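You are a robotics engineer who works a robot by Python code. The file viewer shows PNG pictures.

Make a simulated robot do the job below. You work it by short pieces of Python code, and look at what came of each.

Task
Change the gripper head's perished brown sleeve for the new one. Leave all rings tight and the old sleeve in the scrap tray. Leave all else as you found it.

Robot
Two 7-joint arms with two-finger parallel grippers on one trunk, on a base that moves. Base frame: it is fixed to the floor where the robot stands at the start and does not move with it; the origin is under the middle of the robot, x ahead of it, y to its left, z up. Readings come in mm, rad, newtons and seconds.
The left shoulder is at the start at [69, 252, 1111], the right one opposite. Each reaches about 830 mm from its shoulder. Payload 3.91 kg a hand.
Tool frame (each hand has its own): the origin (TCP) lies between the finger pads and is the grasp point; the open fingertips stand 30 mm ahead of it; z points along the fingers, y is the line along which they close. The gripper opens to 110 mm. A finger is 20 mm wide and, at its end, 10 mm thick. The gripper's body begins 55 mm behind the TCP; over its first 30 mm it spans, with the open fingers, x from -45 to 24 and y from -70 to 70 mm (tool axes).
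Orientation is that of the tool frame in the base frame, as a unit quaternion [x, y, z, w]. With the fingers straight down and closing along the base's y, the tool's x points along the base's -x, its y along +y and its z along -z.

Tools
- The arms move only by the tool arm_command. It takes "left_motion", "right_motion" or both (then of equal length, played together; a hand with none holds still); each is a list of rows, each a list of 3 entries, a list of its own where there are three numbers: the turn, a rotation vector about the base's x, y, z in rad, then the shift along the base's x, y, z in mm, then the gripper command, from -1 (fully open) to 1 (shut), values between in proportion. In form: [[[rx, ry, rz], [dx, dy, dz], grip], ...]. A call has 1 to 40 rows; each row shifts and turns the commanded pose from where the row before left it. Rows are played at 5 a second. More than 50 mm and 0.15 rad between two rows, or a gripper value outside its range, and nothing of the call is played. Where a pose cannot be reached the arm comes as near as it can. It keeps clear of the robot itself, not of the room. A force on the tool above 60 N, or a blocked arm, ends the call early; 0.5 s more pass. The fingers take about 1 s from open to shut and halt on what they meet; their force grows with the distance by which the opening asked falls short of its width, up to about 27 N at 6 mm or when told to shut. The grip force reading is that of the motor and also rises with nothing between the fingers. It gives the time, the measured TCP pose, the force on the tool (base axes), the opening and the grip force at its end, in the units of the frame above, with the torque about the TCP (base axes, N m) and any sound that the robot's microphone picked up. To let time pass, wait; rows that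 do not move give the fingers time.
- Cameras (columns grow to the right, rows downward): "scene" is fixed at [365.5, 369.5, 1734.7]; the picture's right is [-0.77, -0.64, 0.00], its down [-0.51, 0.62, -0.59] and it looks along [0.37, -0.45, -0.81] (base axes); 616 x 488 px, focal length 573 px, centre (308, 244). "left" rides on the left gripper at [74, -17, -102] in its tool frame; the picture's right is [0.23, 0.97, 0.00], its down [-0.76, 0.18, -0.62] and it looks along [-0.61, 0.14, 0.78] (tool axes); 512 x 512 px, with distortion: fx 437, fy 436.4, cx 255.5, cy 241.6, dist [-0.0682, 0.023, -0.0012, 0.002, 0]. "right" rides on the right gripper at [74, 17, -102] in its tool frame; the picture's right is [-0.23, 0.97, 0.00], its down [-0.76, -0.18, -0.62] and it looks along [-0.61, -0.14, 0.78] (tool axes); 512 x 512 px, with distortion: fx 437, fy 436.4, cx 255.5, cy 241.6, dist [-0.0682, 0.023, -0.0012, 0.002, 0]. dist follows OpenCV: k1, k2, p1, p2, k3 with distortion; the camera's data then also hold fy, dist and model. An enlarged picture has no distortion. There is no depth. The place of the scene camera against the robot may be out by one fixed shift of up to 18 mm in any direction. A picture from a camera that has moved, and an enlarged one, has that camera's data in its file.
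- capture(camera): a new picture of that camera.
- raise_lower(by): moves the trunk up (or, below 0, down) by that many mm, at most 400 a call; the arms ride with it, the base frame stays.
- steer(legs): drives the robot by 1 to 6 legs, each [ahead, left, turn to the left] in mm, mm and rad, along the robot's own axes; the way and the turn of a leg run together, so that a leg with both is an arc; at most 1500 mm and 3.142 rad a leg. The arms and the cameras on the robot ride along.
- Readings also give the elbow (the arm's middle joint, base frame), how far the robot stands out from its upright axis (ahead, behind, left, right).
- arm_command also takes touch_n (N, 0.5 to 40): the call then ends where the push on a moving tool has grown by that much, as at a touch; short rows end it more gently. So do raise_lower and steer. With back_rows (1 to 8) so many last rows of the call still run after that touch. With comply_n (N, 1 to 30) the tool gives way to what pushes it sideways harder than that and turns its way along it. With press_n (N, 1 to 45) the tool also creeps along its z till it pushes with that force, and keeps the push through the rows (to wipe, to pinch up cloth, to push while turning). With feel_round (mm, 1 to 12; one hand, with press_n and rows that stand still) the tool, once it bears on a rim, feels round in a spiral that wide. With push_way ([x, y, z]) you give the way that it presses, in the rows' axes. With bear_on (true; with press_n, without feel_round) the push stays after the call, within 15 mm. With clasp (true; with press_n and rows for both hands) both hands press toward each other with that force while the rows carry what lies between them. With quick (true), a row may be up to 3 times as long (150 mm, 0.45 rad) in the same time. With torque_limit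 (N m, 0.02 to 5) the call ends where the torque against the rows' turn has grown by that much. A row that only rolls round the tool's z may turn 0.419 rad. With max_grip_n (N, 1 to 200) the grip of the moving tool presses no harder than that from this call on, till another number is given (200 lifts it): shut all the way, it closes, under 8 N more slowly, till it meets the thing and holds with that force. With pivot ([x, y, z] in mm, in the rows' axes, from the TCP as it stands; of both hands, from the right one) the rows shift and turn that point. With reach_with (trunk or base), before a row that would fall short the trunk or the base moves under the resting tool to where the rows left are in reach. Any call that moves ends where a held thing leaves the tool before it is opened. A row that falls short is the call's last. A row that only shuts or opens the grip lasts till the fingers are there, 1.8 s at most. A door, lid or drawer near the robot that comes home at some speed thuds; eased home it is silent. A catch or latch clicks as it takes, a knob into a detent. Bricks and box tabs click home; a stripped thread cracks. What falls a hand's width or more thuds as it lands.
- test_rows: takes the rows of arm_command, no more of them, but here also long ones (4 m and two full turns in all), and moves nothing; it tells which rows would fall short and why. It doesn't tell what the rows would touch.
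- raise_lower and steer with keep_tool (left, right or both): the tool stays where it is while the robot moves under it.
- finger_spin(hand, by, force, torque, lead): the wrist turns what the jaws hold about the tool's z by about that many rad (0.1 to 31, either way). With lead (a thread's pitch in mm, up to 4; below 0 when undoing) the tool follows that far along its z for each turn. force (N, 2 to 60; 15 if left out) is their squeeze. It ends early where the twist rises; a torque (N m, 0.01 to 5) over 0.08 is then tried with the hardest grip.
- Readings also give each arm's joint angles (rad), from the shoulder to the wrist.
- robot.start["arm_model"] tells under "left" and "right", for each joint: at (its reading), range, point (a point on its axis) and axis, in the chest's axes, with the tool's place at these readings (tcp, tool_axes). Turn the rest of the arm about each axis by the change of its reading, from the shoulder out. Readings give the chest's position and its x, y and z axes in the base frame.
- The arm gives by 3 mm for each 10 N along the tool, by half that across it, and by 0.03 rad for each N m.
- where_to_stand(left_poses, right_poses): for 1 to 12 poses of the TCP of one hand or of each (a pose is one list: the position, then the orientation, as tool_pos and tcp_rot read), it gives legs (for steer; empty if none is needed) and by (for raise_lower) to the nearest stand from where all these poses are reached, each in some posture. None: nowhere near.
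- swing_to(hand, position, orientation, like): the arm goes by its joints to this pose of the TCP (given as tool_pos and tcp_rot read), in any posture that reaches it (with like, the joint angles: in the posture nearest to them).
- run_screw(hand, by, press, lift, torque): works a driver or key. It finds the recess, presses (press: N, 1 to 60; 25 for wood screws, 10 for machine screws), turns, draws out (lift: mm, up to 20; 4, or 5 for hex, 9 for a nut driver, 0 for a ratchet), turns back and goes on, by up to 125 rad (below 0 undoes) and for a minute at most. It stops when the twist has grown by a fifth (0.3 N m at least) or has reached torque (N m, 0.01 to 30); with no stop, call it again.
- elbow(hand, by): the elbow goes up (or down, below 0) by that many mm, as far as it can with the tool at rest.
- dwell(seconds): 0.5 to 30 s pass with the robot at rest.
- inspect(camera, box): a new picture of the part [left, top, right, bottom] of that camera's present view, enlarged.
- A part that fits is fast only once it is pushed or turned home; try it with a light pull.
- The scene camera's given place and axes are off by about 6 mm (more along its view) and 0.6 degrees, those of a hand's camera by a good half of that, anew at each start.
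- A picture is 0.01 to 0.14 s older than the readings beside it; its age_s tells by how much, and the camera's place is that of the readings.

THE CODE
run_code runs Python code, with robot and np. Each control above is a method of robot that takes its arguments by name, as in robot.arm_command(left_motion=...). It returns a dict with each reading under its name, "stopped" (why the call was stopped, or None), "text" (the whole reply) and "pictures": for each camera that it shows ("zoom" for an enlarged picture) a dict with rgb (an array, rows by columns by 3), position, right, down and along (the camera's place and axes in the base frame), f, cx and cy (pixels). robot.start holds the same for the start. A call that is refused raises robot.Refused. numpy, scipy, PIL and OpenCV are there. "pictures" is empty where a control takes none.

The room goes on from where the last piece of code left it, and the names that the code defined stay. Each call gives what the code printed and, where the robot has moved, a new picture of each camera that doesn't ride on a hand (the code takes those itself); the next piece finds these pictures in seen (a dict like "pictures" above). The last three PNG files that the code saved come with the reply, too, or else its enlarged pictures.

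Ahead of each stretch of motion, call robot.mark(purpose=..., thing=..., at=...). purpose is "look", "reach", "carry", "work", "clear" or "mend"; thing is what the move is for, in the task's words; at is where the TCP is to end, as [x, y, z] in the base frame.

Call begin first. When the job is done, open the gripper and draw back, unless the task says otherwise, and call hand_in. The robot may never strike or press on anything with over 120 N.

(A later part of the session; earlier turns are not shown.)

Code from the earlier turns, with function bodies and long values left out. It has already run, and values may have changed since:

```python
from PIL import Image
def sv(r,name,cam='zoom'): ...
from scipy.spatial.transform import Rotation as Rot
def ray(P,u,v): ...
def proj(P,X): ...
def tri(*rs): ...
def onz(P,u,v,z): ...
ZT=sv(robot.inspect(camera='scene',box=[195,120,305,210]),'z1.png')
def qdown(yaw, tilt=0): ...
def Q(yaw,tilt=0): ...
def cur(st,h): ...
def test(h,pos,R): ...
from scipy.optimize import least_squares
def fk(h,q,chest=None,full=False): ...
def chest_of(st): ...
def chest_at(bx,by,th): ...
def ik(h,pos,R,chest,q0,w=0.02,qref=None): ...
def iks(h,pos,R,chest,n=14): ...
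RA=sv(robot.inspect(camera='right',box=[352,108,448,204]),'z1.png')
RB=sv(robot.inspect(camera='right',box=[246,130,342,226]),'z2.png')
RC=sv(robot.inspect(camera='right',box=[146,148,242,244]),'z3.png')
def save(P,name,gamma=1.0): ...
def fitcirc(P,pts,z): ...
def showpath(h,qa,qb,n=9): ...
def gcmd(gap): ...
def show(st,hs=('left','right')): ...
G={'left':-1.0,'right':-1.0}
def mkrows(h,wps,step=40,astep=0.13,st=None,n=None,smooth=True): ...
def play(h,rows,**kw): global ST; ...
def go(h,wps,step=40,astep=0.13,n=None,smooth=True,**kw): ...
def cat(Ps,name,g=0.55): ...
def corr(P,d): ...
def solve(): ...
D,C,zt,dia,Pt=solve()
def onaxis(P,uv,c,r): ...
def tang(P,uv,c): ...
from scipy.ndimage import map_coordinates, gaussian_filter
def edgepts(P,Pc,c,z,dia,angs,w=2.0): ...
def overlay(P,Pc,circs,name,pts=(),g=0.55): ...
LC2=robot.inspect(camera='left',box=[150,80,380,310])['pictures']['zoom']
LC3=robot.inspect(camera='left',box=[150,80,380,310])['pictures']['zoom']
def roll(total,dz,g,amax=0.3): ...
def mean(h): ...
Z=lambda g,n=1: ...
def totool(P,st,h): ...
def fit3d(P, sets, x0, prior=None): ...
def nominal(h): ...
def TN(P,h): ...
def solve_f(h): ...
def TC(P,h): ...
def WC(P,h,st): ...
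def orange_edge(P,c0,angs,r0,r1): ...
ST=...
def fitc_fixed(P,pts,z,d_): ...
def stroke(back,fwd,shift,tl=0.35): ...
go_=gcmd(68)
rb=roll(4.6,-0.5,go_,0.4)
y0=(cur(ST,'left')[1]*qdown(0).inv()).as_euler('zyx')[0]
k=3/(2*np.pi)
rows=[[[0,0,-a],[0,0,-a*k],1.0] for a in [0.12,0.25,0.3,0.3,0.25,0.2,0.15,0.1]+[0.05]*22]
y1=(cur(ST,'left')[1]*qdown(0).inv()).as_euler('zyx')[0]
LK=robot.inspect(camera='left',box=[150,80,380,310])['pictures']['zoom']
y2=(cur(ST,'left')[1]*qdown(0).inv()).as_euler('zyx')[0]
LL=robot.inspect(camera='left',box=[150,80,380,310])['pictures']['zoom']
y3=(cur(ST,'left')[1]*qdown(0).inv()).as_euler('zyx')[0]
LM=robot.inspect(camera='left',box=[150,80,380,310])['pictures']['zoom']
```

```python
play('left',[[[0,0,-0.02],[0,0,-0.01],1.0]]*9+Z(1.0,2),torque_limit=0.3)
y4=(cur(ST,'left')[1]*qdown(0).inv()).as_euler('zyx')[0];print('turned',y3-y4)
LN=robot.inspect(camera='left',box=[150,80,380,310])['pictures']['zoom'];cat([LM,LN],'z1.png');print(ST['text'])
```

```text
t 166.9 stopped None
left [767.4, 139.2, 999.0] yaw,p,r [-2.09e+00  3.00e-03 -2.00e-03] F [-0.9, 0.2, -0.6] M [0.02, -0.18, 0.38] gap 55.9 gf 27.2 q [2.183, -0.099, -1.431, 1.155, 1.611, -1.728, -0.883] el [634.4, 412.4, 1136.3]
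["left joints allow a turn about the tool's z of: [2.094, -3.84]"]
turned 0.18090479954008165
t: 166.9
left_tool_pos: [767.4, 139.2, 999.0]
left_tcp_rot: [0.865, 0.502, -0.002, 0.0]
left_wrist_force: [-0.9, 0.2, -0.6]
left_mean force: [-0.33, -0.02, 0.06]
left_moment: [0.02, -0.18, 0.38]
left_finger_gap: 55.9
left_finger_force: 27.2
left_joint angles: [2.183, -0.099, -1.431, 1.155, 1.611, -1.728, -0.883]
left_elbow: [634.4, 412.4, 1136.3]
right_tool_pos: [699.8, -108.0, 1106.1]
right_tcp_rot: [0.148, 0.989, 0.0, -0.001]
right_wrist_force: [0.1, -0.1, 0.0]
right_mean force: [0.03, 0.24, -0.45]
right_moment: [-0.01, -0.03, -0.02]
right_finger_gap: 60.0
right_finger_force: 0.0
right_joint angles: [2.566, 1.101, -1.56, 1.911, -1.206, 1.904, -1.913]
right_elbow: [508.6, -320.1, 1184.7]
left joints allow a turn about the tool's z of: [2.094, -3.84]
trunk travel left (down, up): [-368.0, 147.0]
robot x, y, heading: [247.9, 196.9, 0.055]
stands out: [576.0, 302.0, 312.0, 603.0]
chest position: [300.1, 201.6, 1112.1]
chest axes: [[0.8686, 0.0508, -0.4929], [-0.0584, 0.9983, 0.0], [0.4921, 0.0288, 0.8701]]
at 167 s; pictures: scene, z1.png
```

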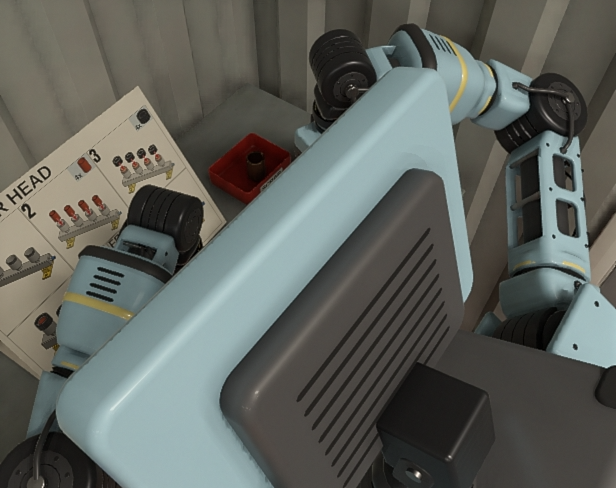

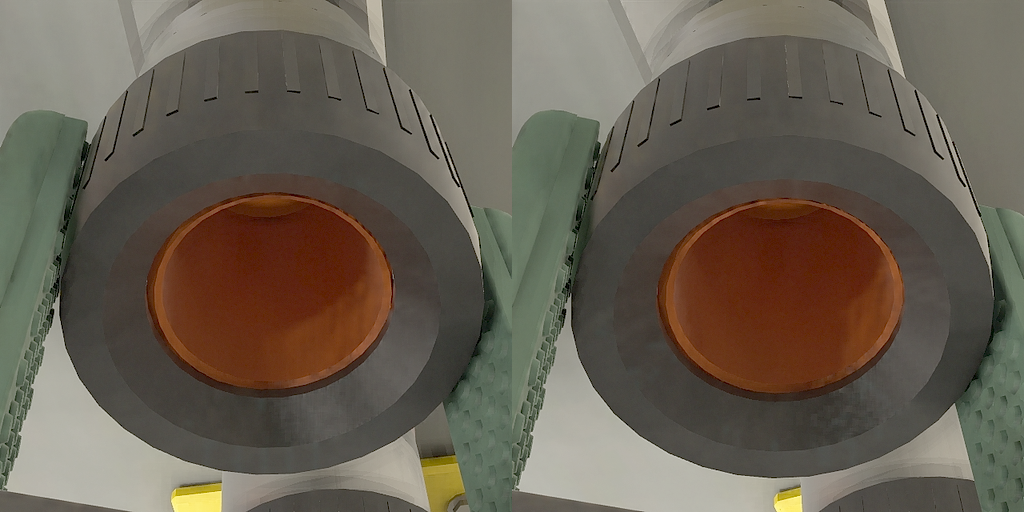

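```python
def ringpose(P):
    T=TC(P,'left')
    # top outer edge, far half, plus bottom near edge
    pts=edgepts(P,T,np.array([-0.3,0.2]),0.9,54.7,range(115,250,10),2.5)
    return T,fitc_fixed(T,pts,0.9,54.7)
def unwrap(P,T,c,z,r0,r1,n=720):
    a=np.asarray(P['rgb']).astype(float);th=np.linspace(-np.pi,np.pi,n,endpoint=False);rr=np.linspace(r0,r1,24)
    X=np.stack([c[0]+np.outer(rr,np.cos(th)),c[1]+np.outer(rr,np.sin(th)),np.full((24,n),z)],-1).reshape(-1,3)
    uv=proj(T,X);return np.stack([map_coordinates(a[...,k],[uv[:,1],uv[:,0]],order=1).reshape(24,n) for k in range(3)],-1)
from scipy.ndimage import gaussian_filter1d
U={}
for nm,P in (('LC2',LC2),('LC3',LC3),('LK',LK),('LL',LL),('LM',LM),('LN',LN)):
    T,(c,e)=ringpose(P);u=np.log(unwrap(P,T,c,0.9,22.8,26.6)+5).mean(2)
    u=gaussian_filter(u,1.5,mode=('nearest','wrap'));u=u-gaussian_filter1d(u,25,axis=1,mode='wrap');U[nm]=u;print(nm,c,e)
def cc(a,b):
    c=np.fft.ifft((np.conj(np.fft.fft(a,axis=1))*np.fft.fft(b,axis=1)).sum(0)).real/np.sqrt((a*a).sum()*(b*b).sum());k=c.argmax()
    return round(((k+360)%720-360)*2*np.pi/720,3),round(c.max(),2)
for a,b in (('LC2','LC3'),('LK','LL'),('LL','LM'),('LM','LN'),('LC2','LK'),('LC2','LN')): print(a,b,cc(U[a],U[b]))
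im=np.concatenate([np.repeat(U[k],3,0) for k in U],0);Image.fromarray(np.clip(128+im*1500,0,255).astype(np.uint8)).save('z1.png')
```

```text
LC2 [-0.66  0.19] 0.5
LC3 [-0.7   0.11] 0.6
LK [ 0.89 -0.07] 0.05
LL [ 0.88 -0.08] 0.06
LM [ 0.89 -0.1 ] 0.07
LN [ 0.13 -0.1 ] 0.07
LC2 LC3 (np.float64(-0.017), np.float64(0.62))
LK LL (np.float64(0.0), np.float64(0.81))
LL LM (np.float64(0.026), np.float64(0.63))
LM LN (np.float64(0.026), np.float64(0.7))
LC2 LK (np.float64(0.0), np.float64(0.58))
LC2 LN (np.float64(0.061), np.float64(0.69))
at 167 s; pictures: z1.png
```

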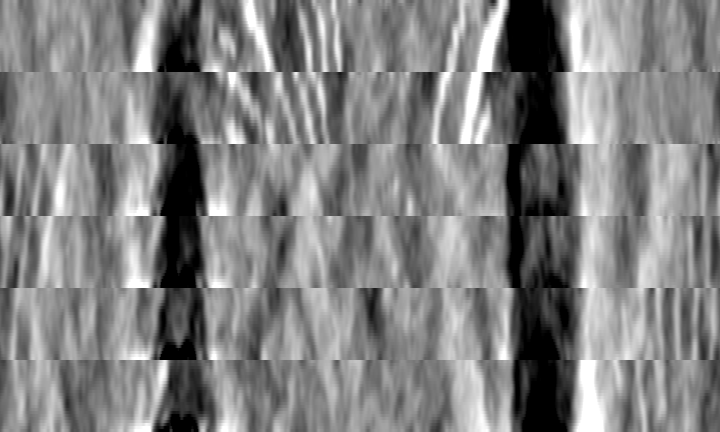

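```python
play('left',[[[0,0,-0.02],[0,0,0],1.0]]*4,torque_limit=0.5)
y5=(cur(ST,'left')[1]*qdown(0).inv()).as_euler('zyx')[0];print('turned',y4-y5)
LO=robot.inspect(camera='left',box=[150,80,380,310])['pictures']['zoom'];cat([LN,LO],'z1.png')
def ribphase(P):
    T,(c,e)=ringpose(P);th=np.linspace(-0.7,0.7,281);zz=np.linspace(11,20,12)
    X=np.stack([np.tile(c[0]+28.6*np.cos(th),(12,1)),np.tile(c[1]+28.6*np.sin(th),(12,1)),np.tile(zz[:,None],(1,281))],-1).reshape(-1,3)
    uv=proj(T,X);g=map_coordinates(np.asarray(P['rgb']).astype(float).mean(2),[uv[:,1],uv[:,0]],order=1).reshape(12,281)
    return c,g
ims=[]
for nm,P in (('LK',LK),('LL',LL),('LM',LM),('LN',LN),('LO',LO)):
    c,g=ribphase(P);print(nm,c);g=g-gaussian_filter1d(g,15,axis=1);ims.append(np.repeat(np.repeat(g,5,0),3,1))
Image.fromarray(np.clip(128+np.concatenate(ims,0)*15,0,255).astype(np.uint8)).save('z2.png')
```

```text
t 168.4 stopped None
left [767.5, 139.4, 999.0] yaw,p,r [-2.168e+00  3.000e-03  1.000e-03] F [-0.4, -0.6, 0.5] M [-0.03, -0.02, 0.59] gap 55.9 gf 27.1 q [2.182, -0.099, -1.428, 1.155, 1.606, -1.731, -0.96] el [634.4, 412.4, 1136.3]
["left joints allow a turn about the tool's z of: [1.92, -4.014]"]
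turned 0.07789267882580697
LK [ 0.89 -0.07]
LL [ 0.88 -0.08]
LM [ 0.89 -0.1 ]
LN [ 0.13 -0.1 ]
LO [-0.07 -0.09]
at 168 s; pictures: scene, z1.png, z2.png
```

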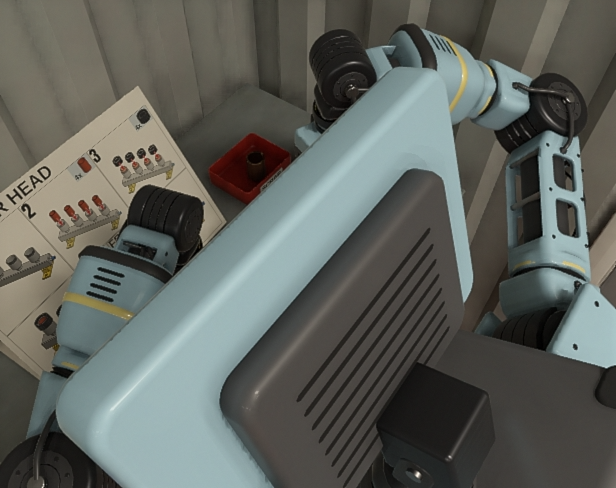

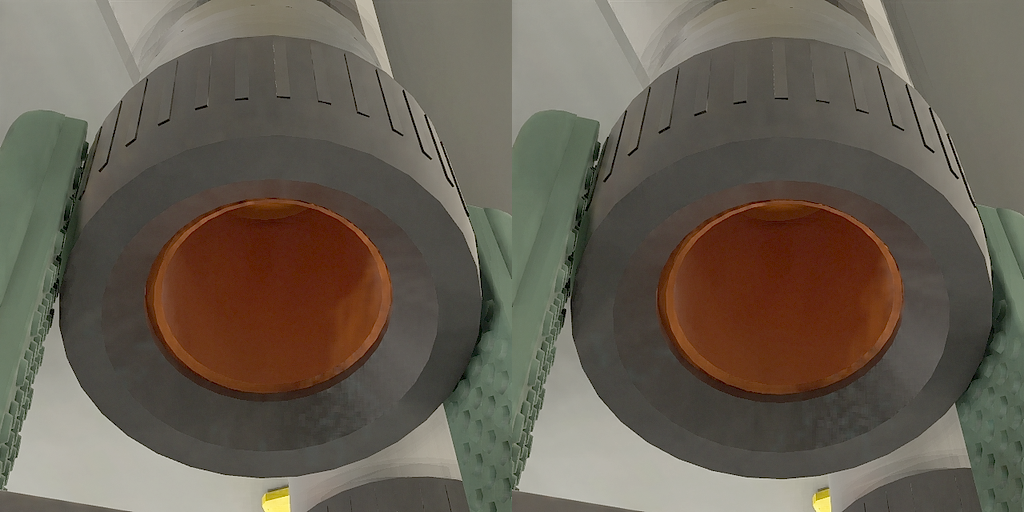

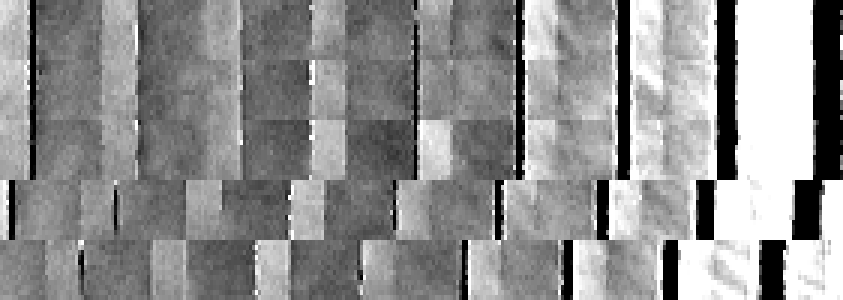

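```python
g80=gcmd(72)
lr0=Z(g80,1)+[[[0,0,0],[0,0,d],g80] for d in (8,16,20)]
st_=dict(ST);p,R=cur(ST,'left');st_['left_tool_pos']=list(p+[0,0,44]);G['left']=g80
lr=mkrows('left',[([755,146,1075],qdown(-1.9),gcmd(85)),([645,195,1140],qdown(-0.2),-1.0)],step=30,astep=0.128,st=st_)
rr=mkrows('right',[([650,-90,1140],Rot.from_euler('y',-0.15)*qdown(0.1),-1.0)],n=9)
lrows=lr0+lr; rrows=Z(G['right'],3)+rr; rrows+=Z(-1.0,len(lrows)-len(rrows))
t=robot.test_rows(left_motion=lrows,right_motion=rrows)['text'];print(t,len(lrows))
if 'every row' in t:
    robot.mark(purpose='clear',thing='gripper head',at=[645,195,1140])
    ST=robot.arm_command(left_motion=lrows,right_motion=rrows);show(ST);G['left']=G['right']=-1.0
    L8=robot.capture(camera='left')['pictures']['left'];save(L8,'l.png',0.7)
    R8=robot.capture(camera='right')['pictures']['right'];save(R8,'r.png',0.7)
```

```text
every row is in reach 22
t 173.6 stopped None
left [644.9, 192.9, 1139.7] yaw,p,r [-0.214 -0.002 -0.   ] F [-0.2, -0.5, 1.1] M [0.02, 0.03, 0.01] gap 109.9 gf 0.1 q [2.613, 0.152, -1.478, 1.618, 2.1, -1.702, 1.253] el [589.6, 495.3, 1273.0]
right [650.0, -90.8, 1138.9] yaw,p,r [ 0.098 -0.146 -0.001] F [-0.3, -0.9, -0.8] M [0.02, 0.06, -0.01] gap 109.5 gf 0.1 q [2.648, 1.154, -1.452, 2.112, -1.157, 1.908, -2.147] el [485.2, -331.1, 1195.6]
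["left joints allow a turn about the tool's z of: [4.363, -1.92]", "right joints allow a turn about the tool's z of: [5.061, -0.873]"]
at 174 s; pictures: scene, l.png, r.png
```

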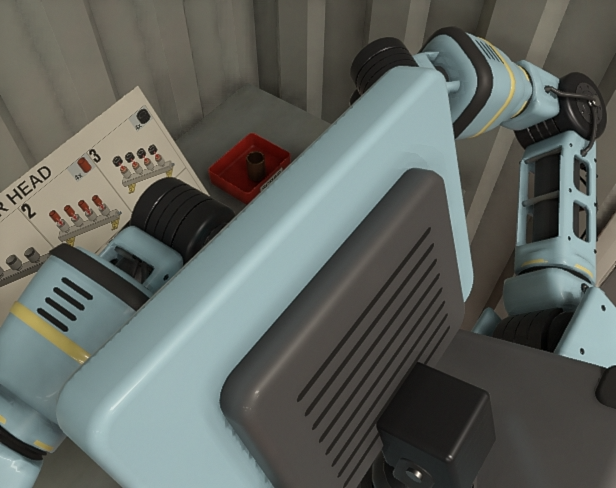

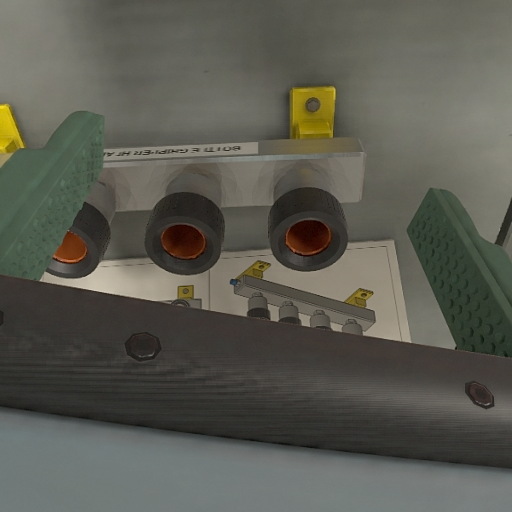

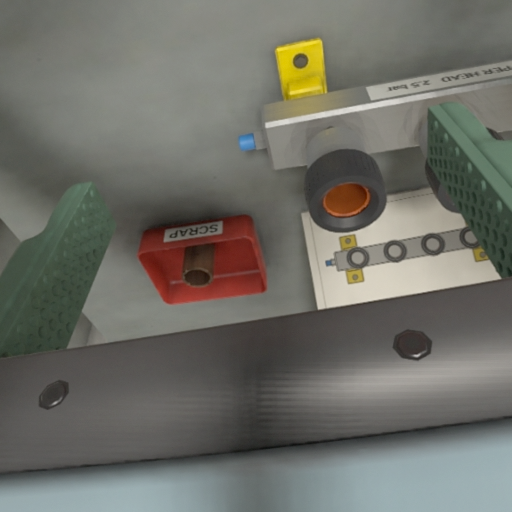

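```python
F3=robot.inspect(camera='left',box=[130,165,244,279])['pictures']['zoom']
F4=robot.inspect(camera='left',box=[250,160,364,274])['pictures']['zoom']
F2=robot.inspect(camera='left',box=[20,170,134,284])['pictures']['zoom']
F1=robot.inspect(camera='right',box=[286,120,400,234])['pictures']['zoom']
cat([F3,F4],'z1.png',0.6);cat([F1,F2],'z2.png',0.6);STF=ST
```

```text
at 174 s; pictures: z1.png, z2.png
```

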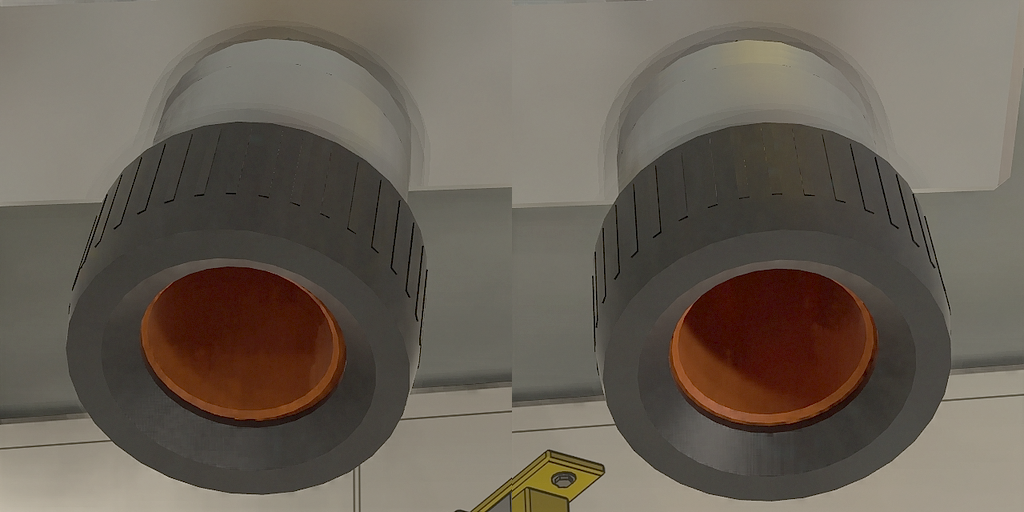

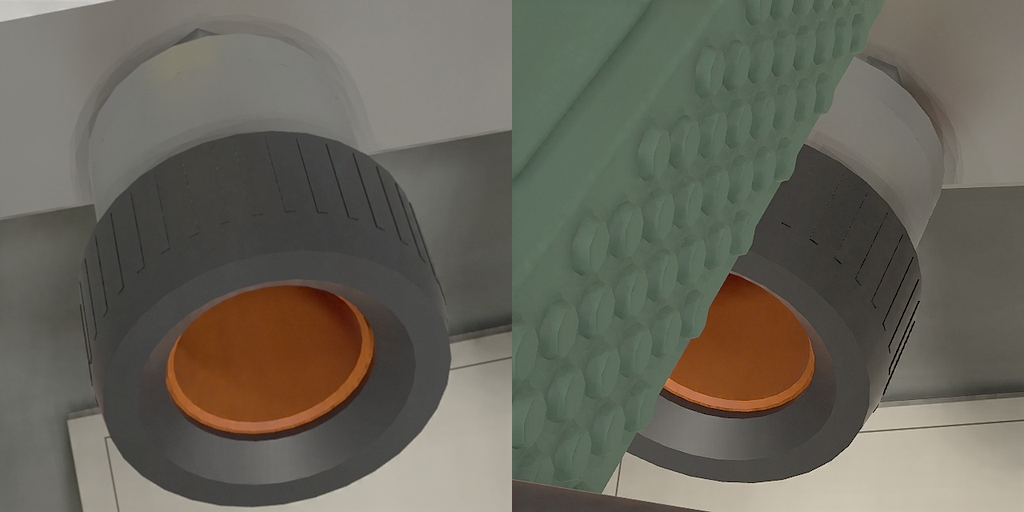

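```python
def edge_along(P,W,pts0,dirv,w):
    img=gaussian_filter(np.asarray(P['rgb']).astype(float)**0.6,(0.8,0.8,0));s=np.linspace(-w,w,121);acc=0
    for X0 in pts0:
        uv=proj(W,X0[None]+s[:,None]*dirv(X0)[None]);v=np.stack([map_coordinates(img[...,k],[uv[:,1],uv[:,0]],order=1) for k in range(3)],1)
        acc=acc+np.linalg.norm(np.gradient(v,axis=0),axis=1)
    return s[acc.argmax()]
def seat(P,W,c,name):
    cam=W['position'];a0=np.degrees(np.arctan2(c[1]-cam[1],c[0]-cam[0]))
    for it in range(2):
        pts=edgepts(P,W,c,997.5,54.7,np.arange(a0-60,a0+61,10) if name!='x' else [],4 if it==0 else 1.5)
        X=np.array([onz(W,u,v,997.5) for u,v in pts])[:,:2]
        c=least_squares(lambda c_:np.linalg.norm(X-c_,axis=1)-27.35,c,loss='soft_l1',f_scale=0.1).x
    th=np.radians(a0+180+np.linspace(-25,25,15));up=lambda X:np.array([0,0,1.])
    zb_=968.5+edge_along(P,W,np.c_[c[0]+28.6*np.cos(th),c[1]+28.6*np.sin(th),np.full(15,968.5)],up,4)
    zc_=933.5+edge_along(P,W,np.c_[c[0]+23.5*np.cos(th),c[1]+23.5*np.sin(th),np.full(15,933.5)],up,3)
    print(name,c.round(1),round(zb_,2),round(zc_,2),'bare',round(zb_-zc_,2))
seat(F1,WC(F1,'right',STF),np.array([781,-41.]),'ring1 now')
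seat(F3,WC(F3,'left',STF),np.array([768,139.]),'ring3 now')
seat(F4,WC(F4,'left',STF),np.array([762,229.]),'ring4 now')
seat(RC,corr(RC,D['right']),C[0].copy(),'ring1 start')
seat(RB,corr(RB,D['right']),C[1].copy(),'ring2 start')
seat(RA,corr(RA,D['right']),C[2].copy(),'ring3 start')
Zs=robot.inspect(camera='scene',box=[195,120,305,210])['pictures']['zoom'];cat([ZT,Zs],'z1.png',0.8)
```

```text
ring1 now [781.  -40.3] 968.57 932.4 bare 36.17
ring3 now [770.  137.7] 968.03 932.2 bare 35.83
ring4 now [763.8 228.1] 968.03 932.05 bare 35.98
ring1 start [780.3 -40.2] 968.23 932.25 bare 35.98
ring2 start [774.5  50.2] 967.97 931.1 bare 36.87
ring3 start [768.3 140.2] 968.37 932.3 bare 36.07
at 174 s; pictures: z1.png
```

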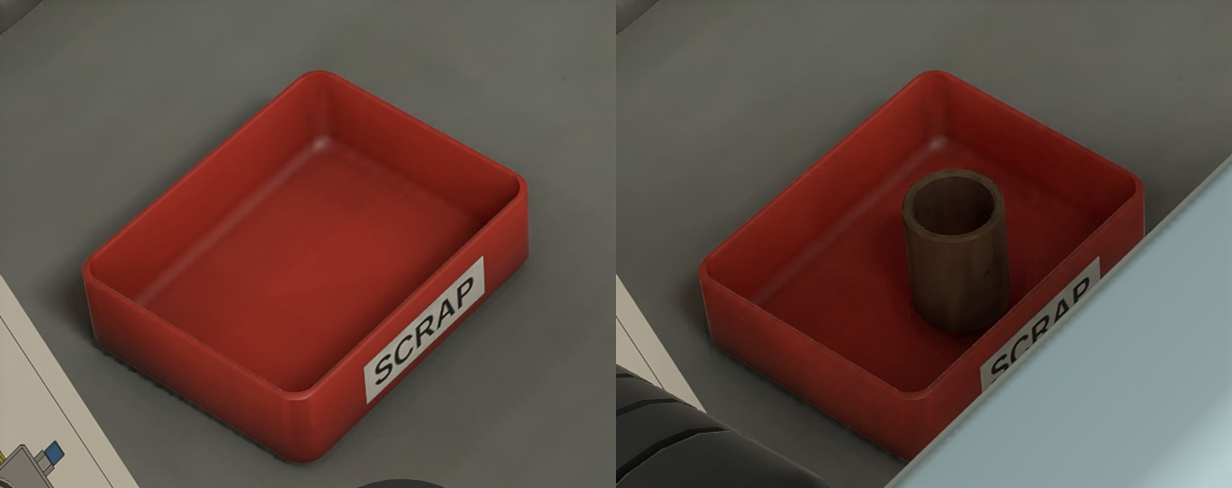

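Request:
hand_in()

```text
Handed in.
```

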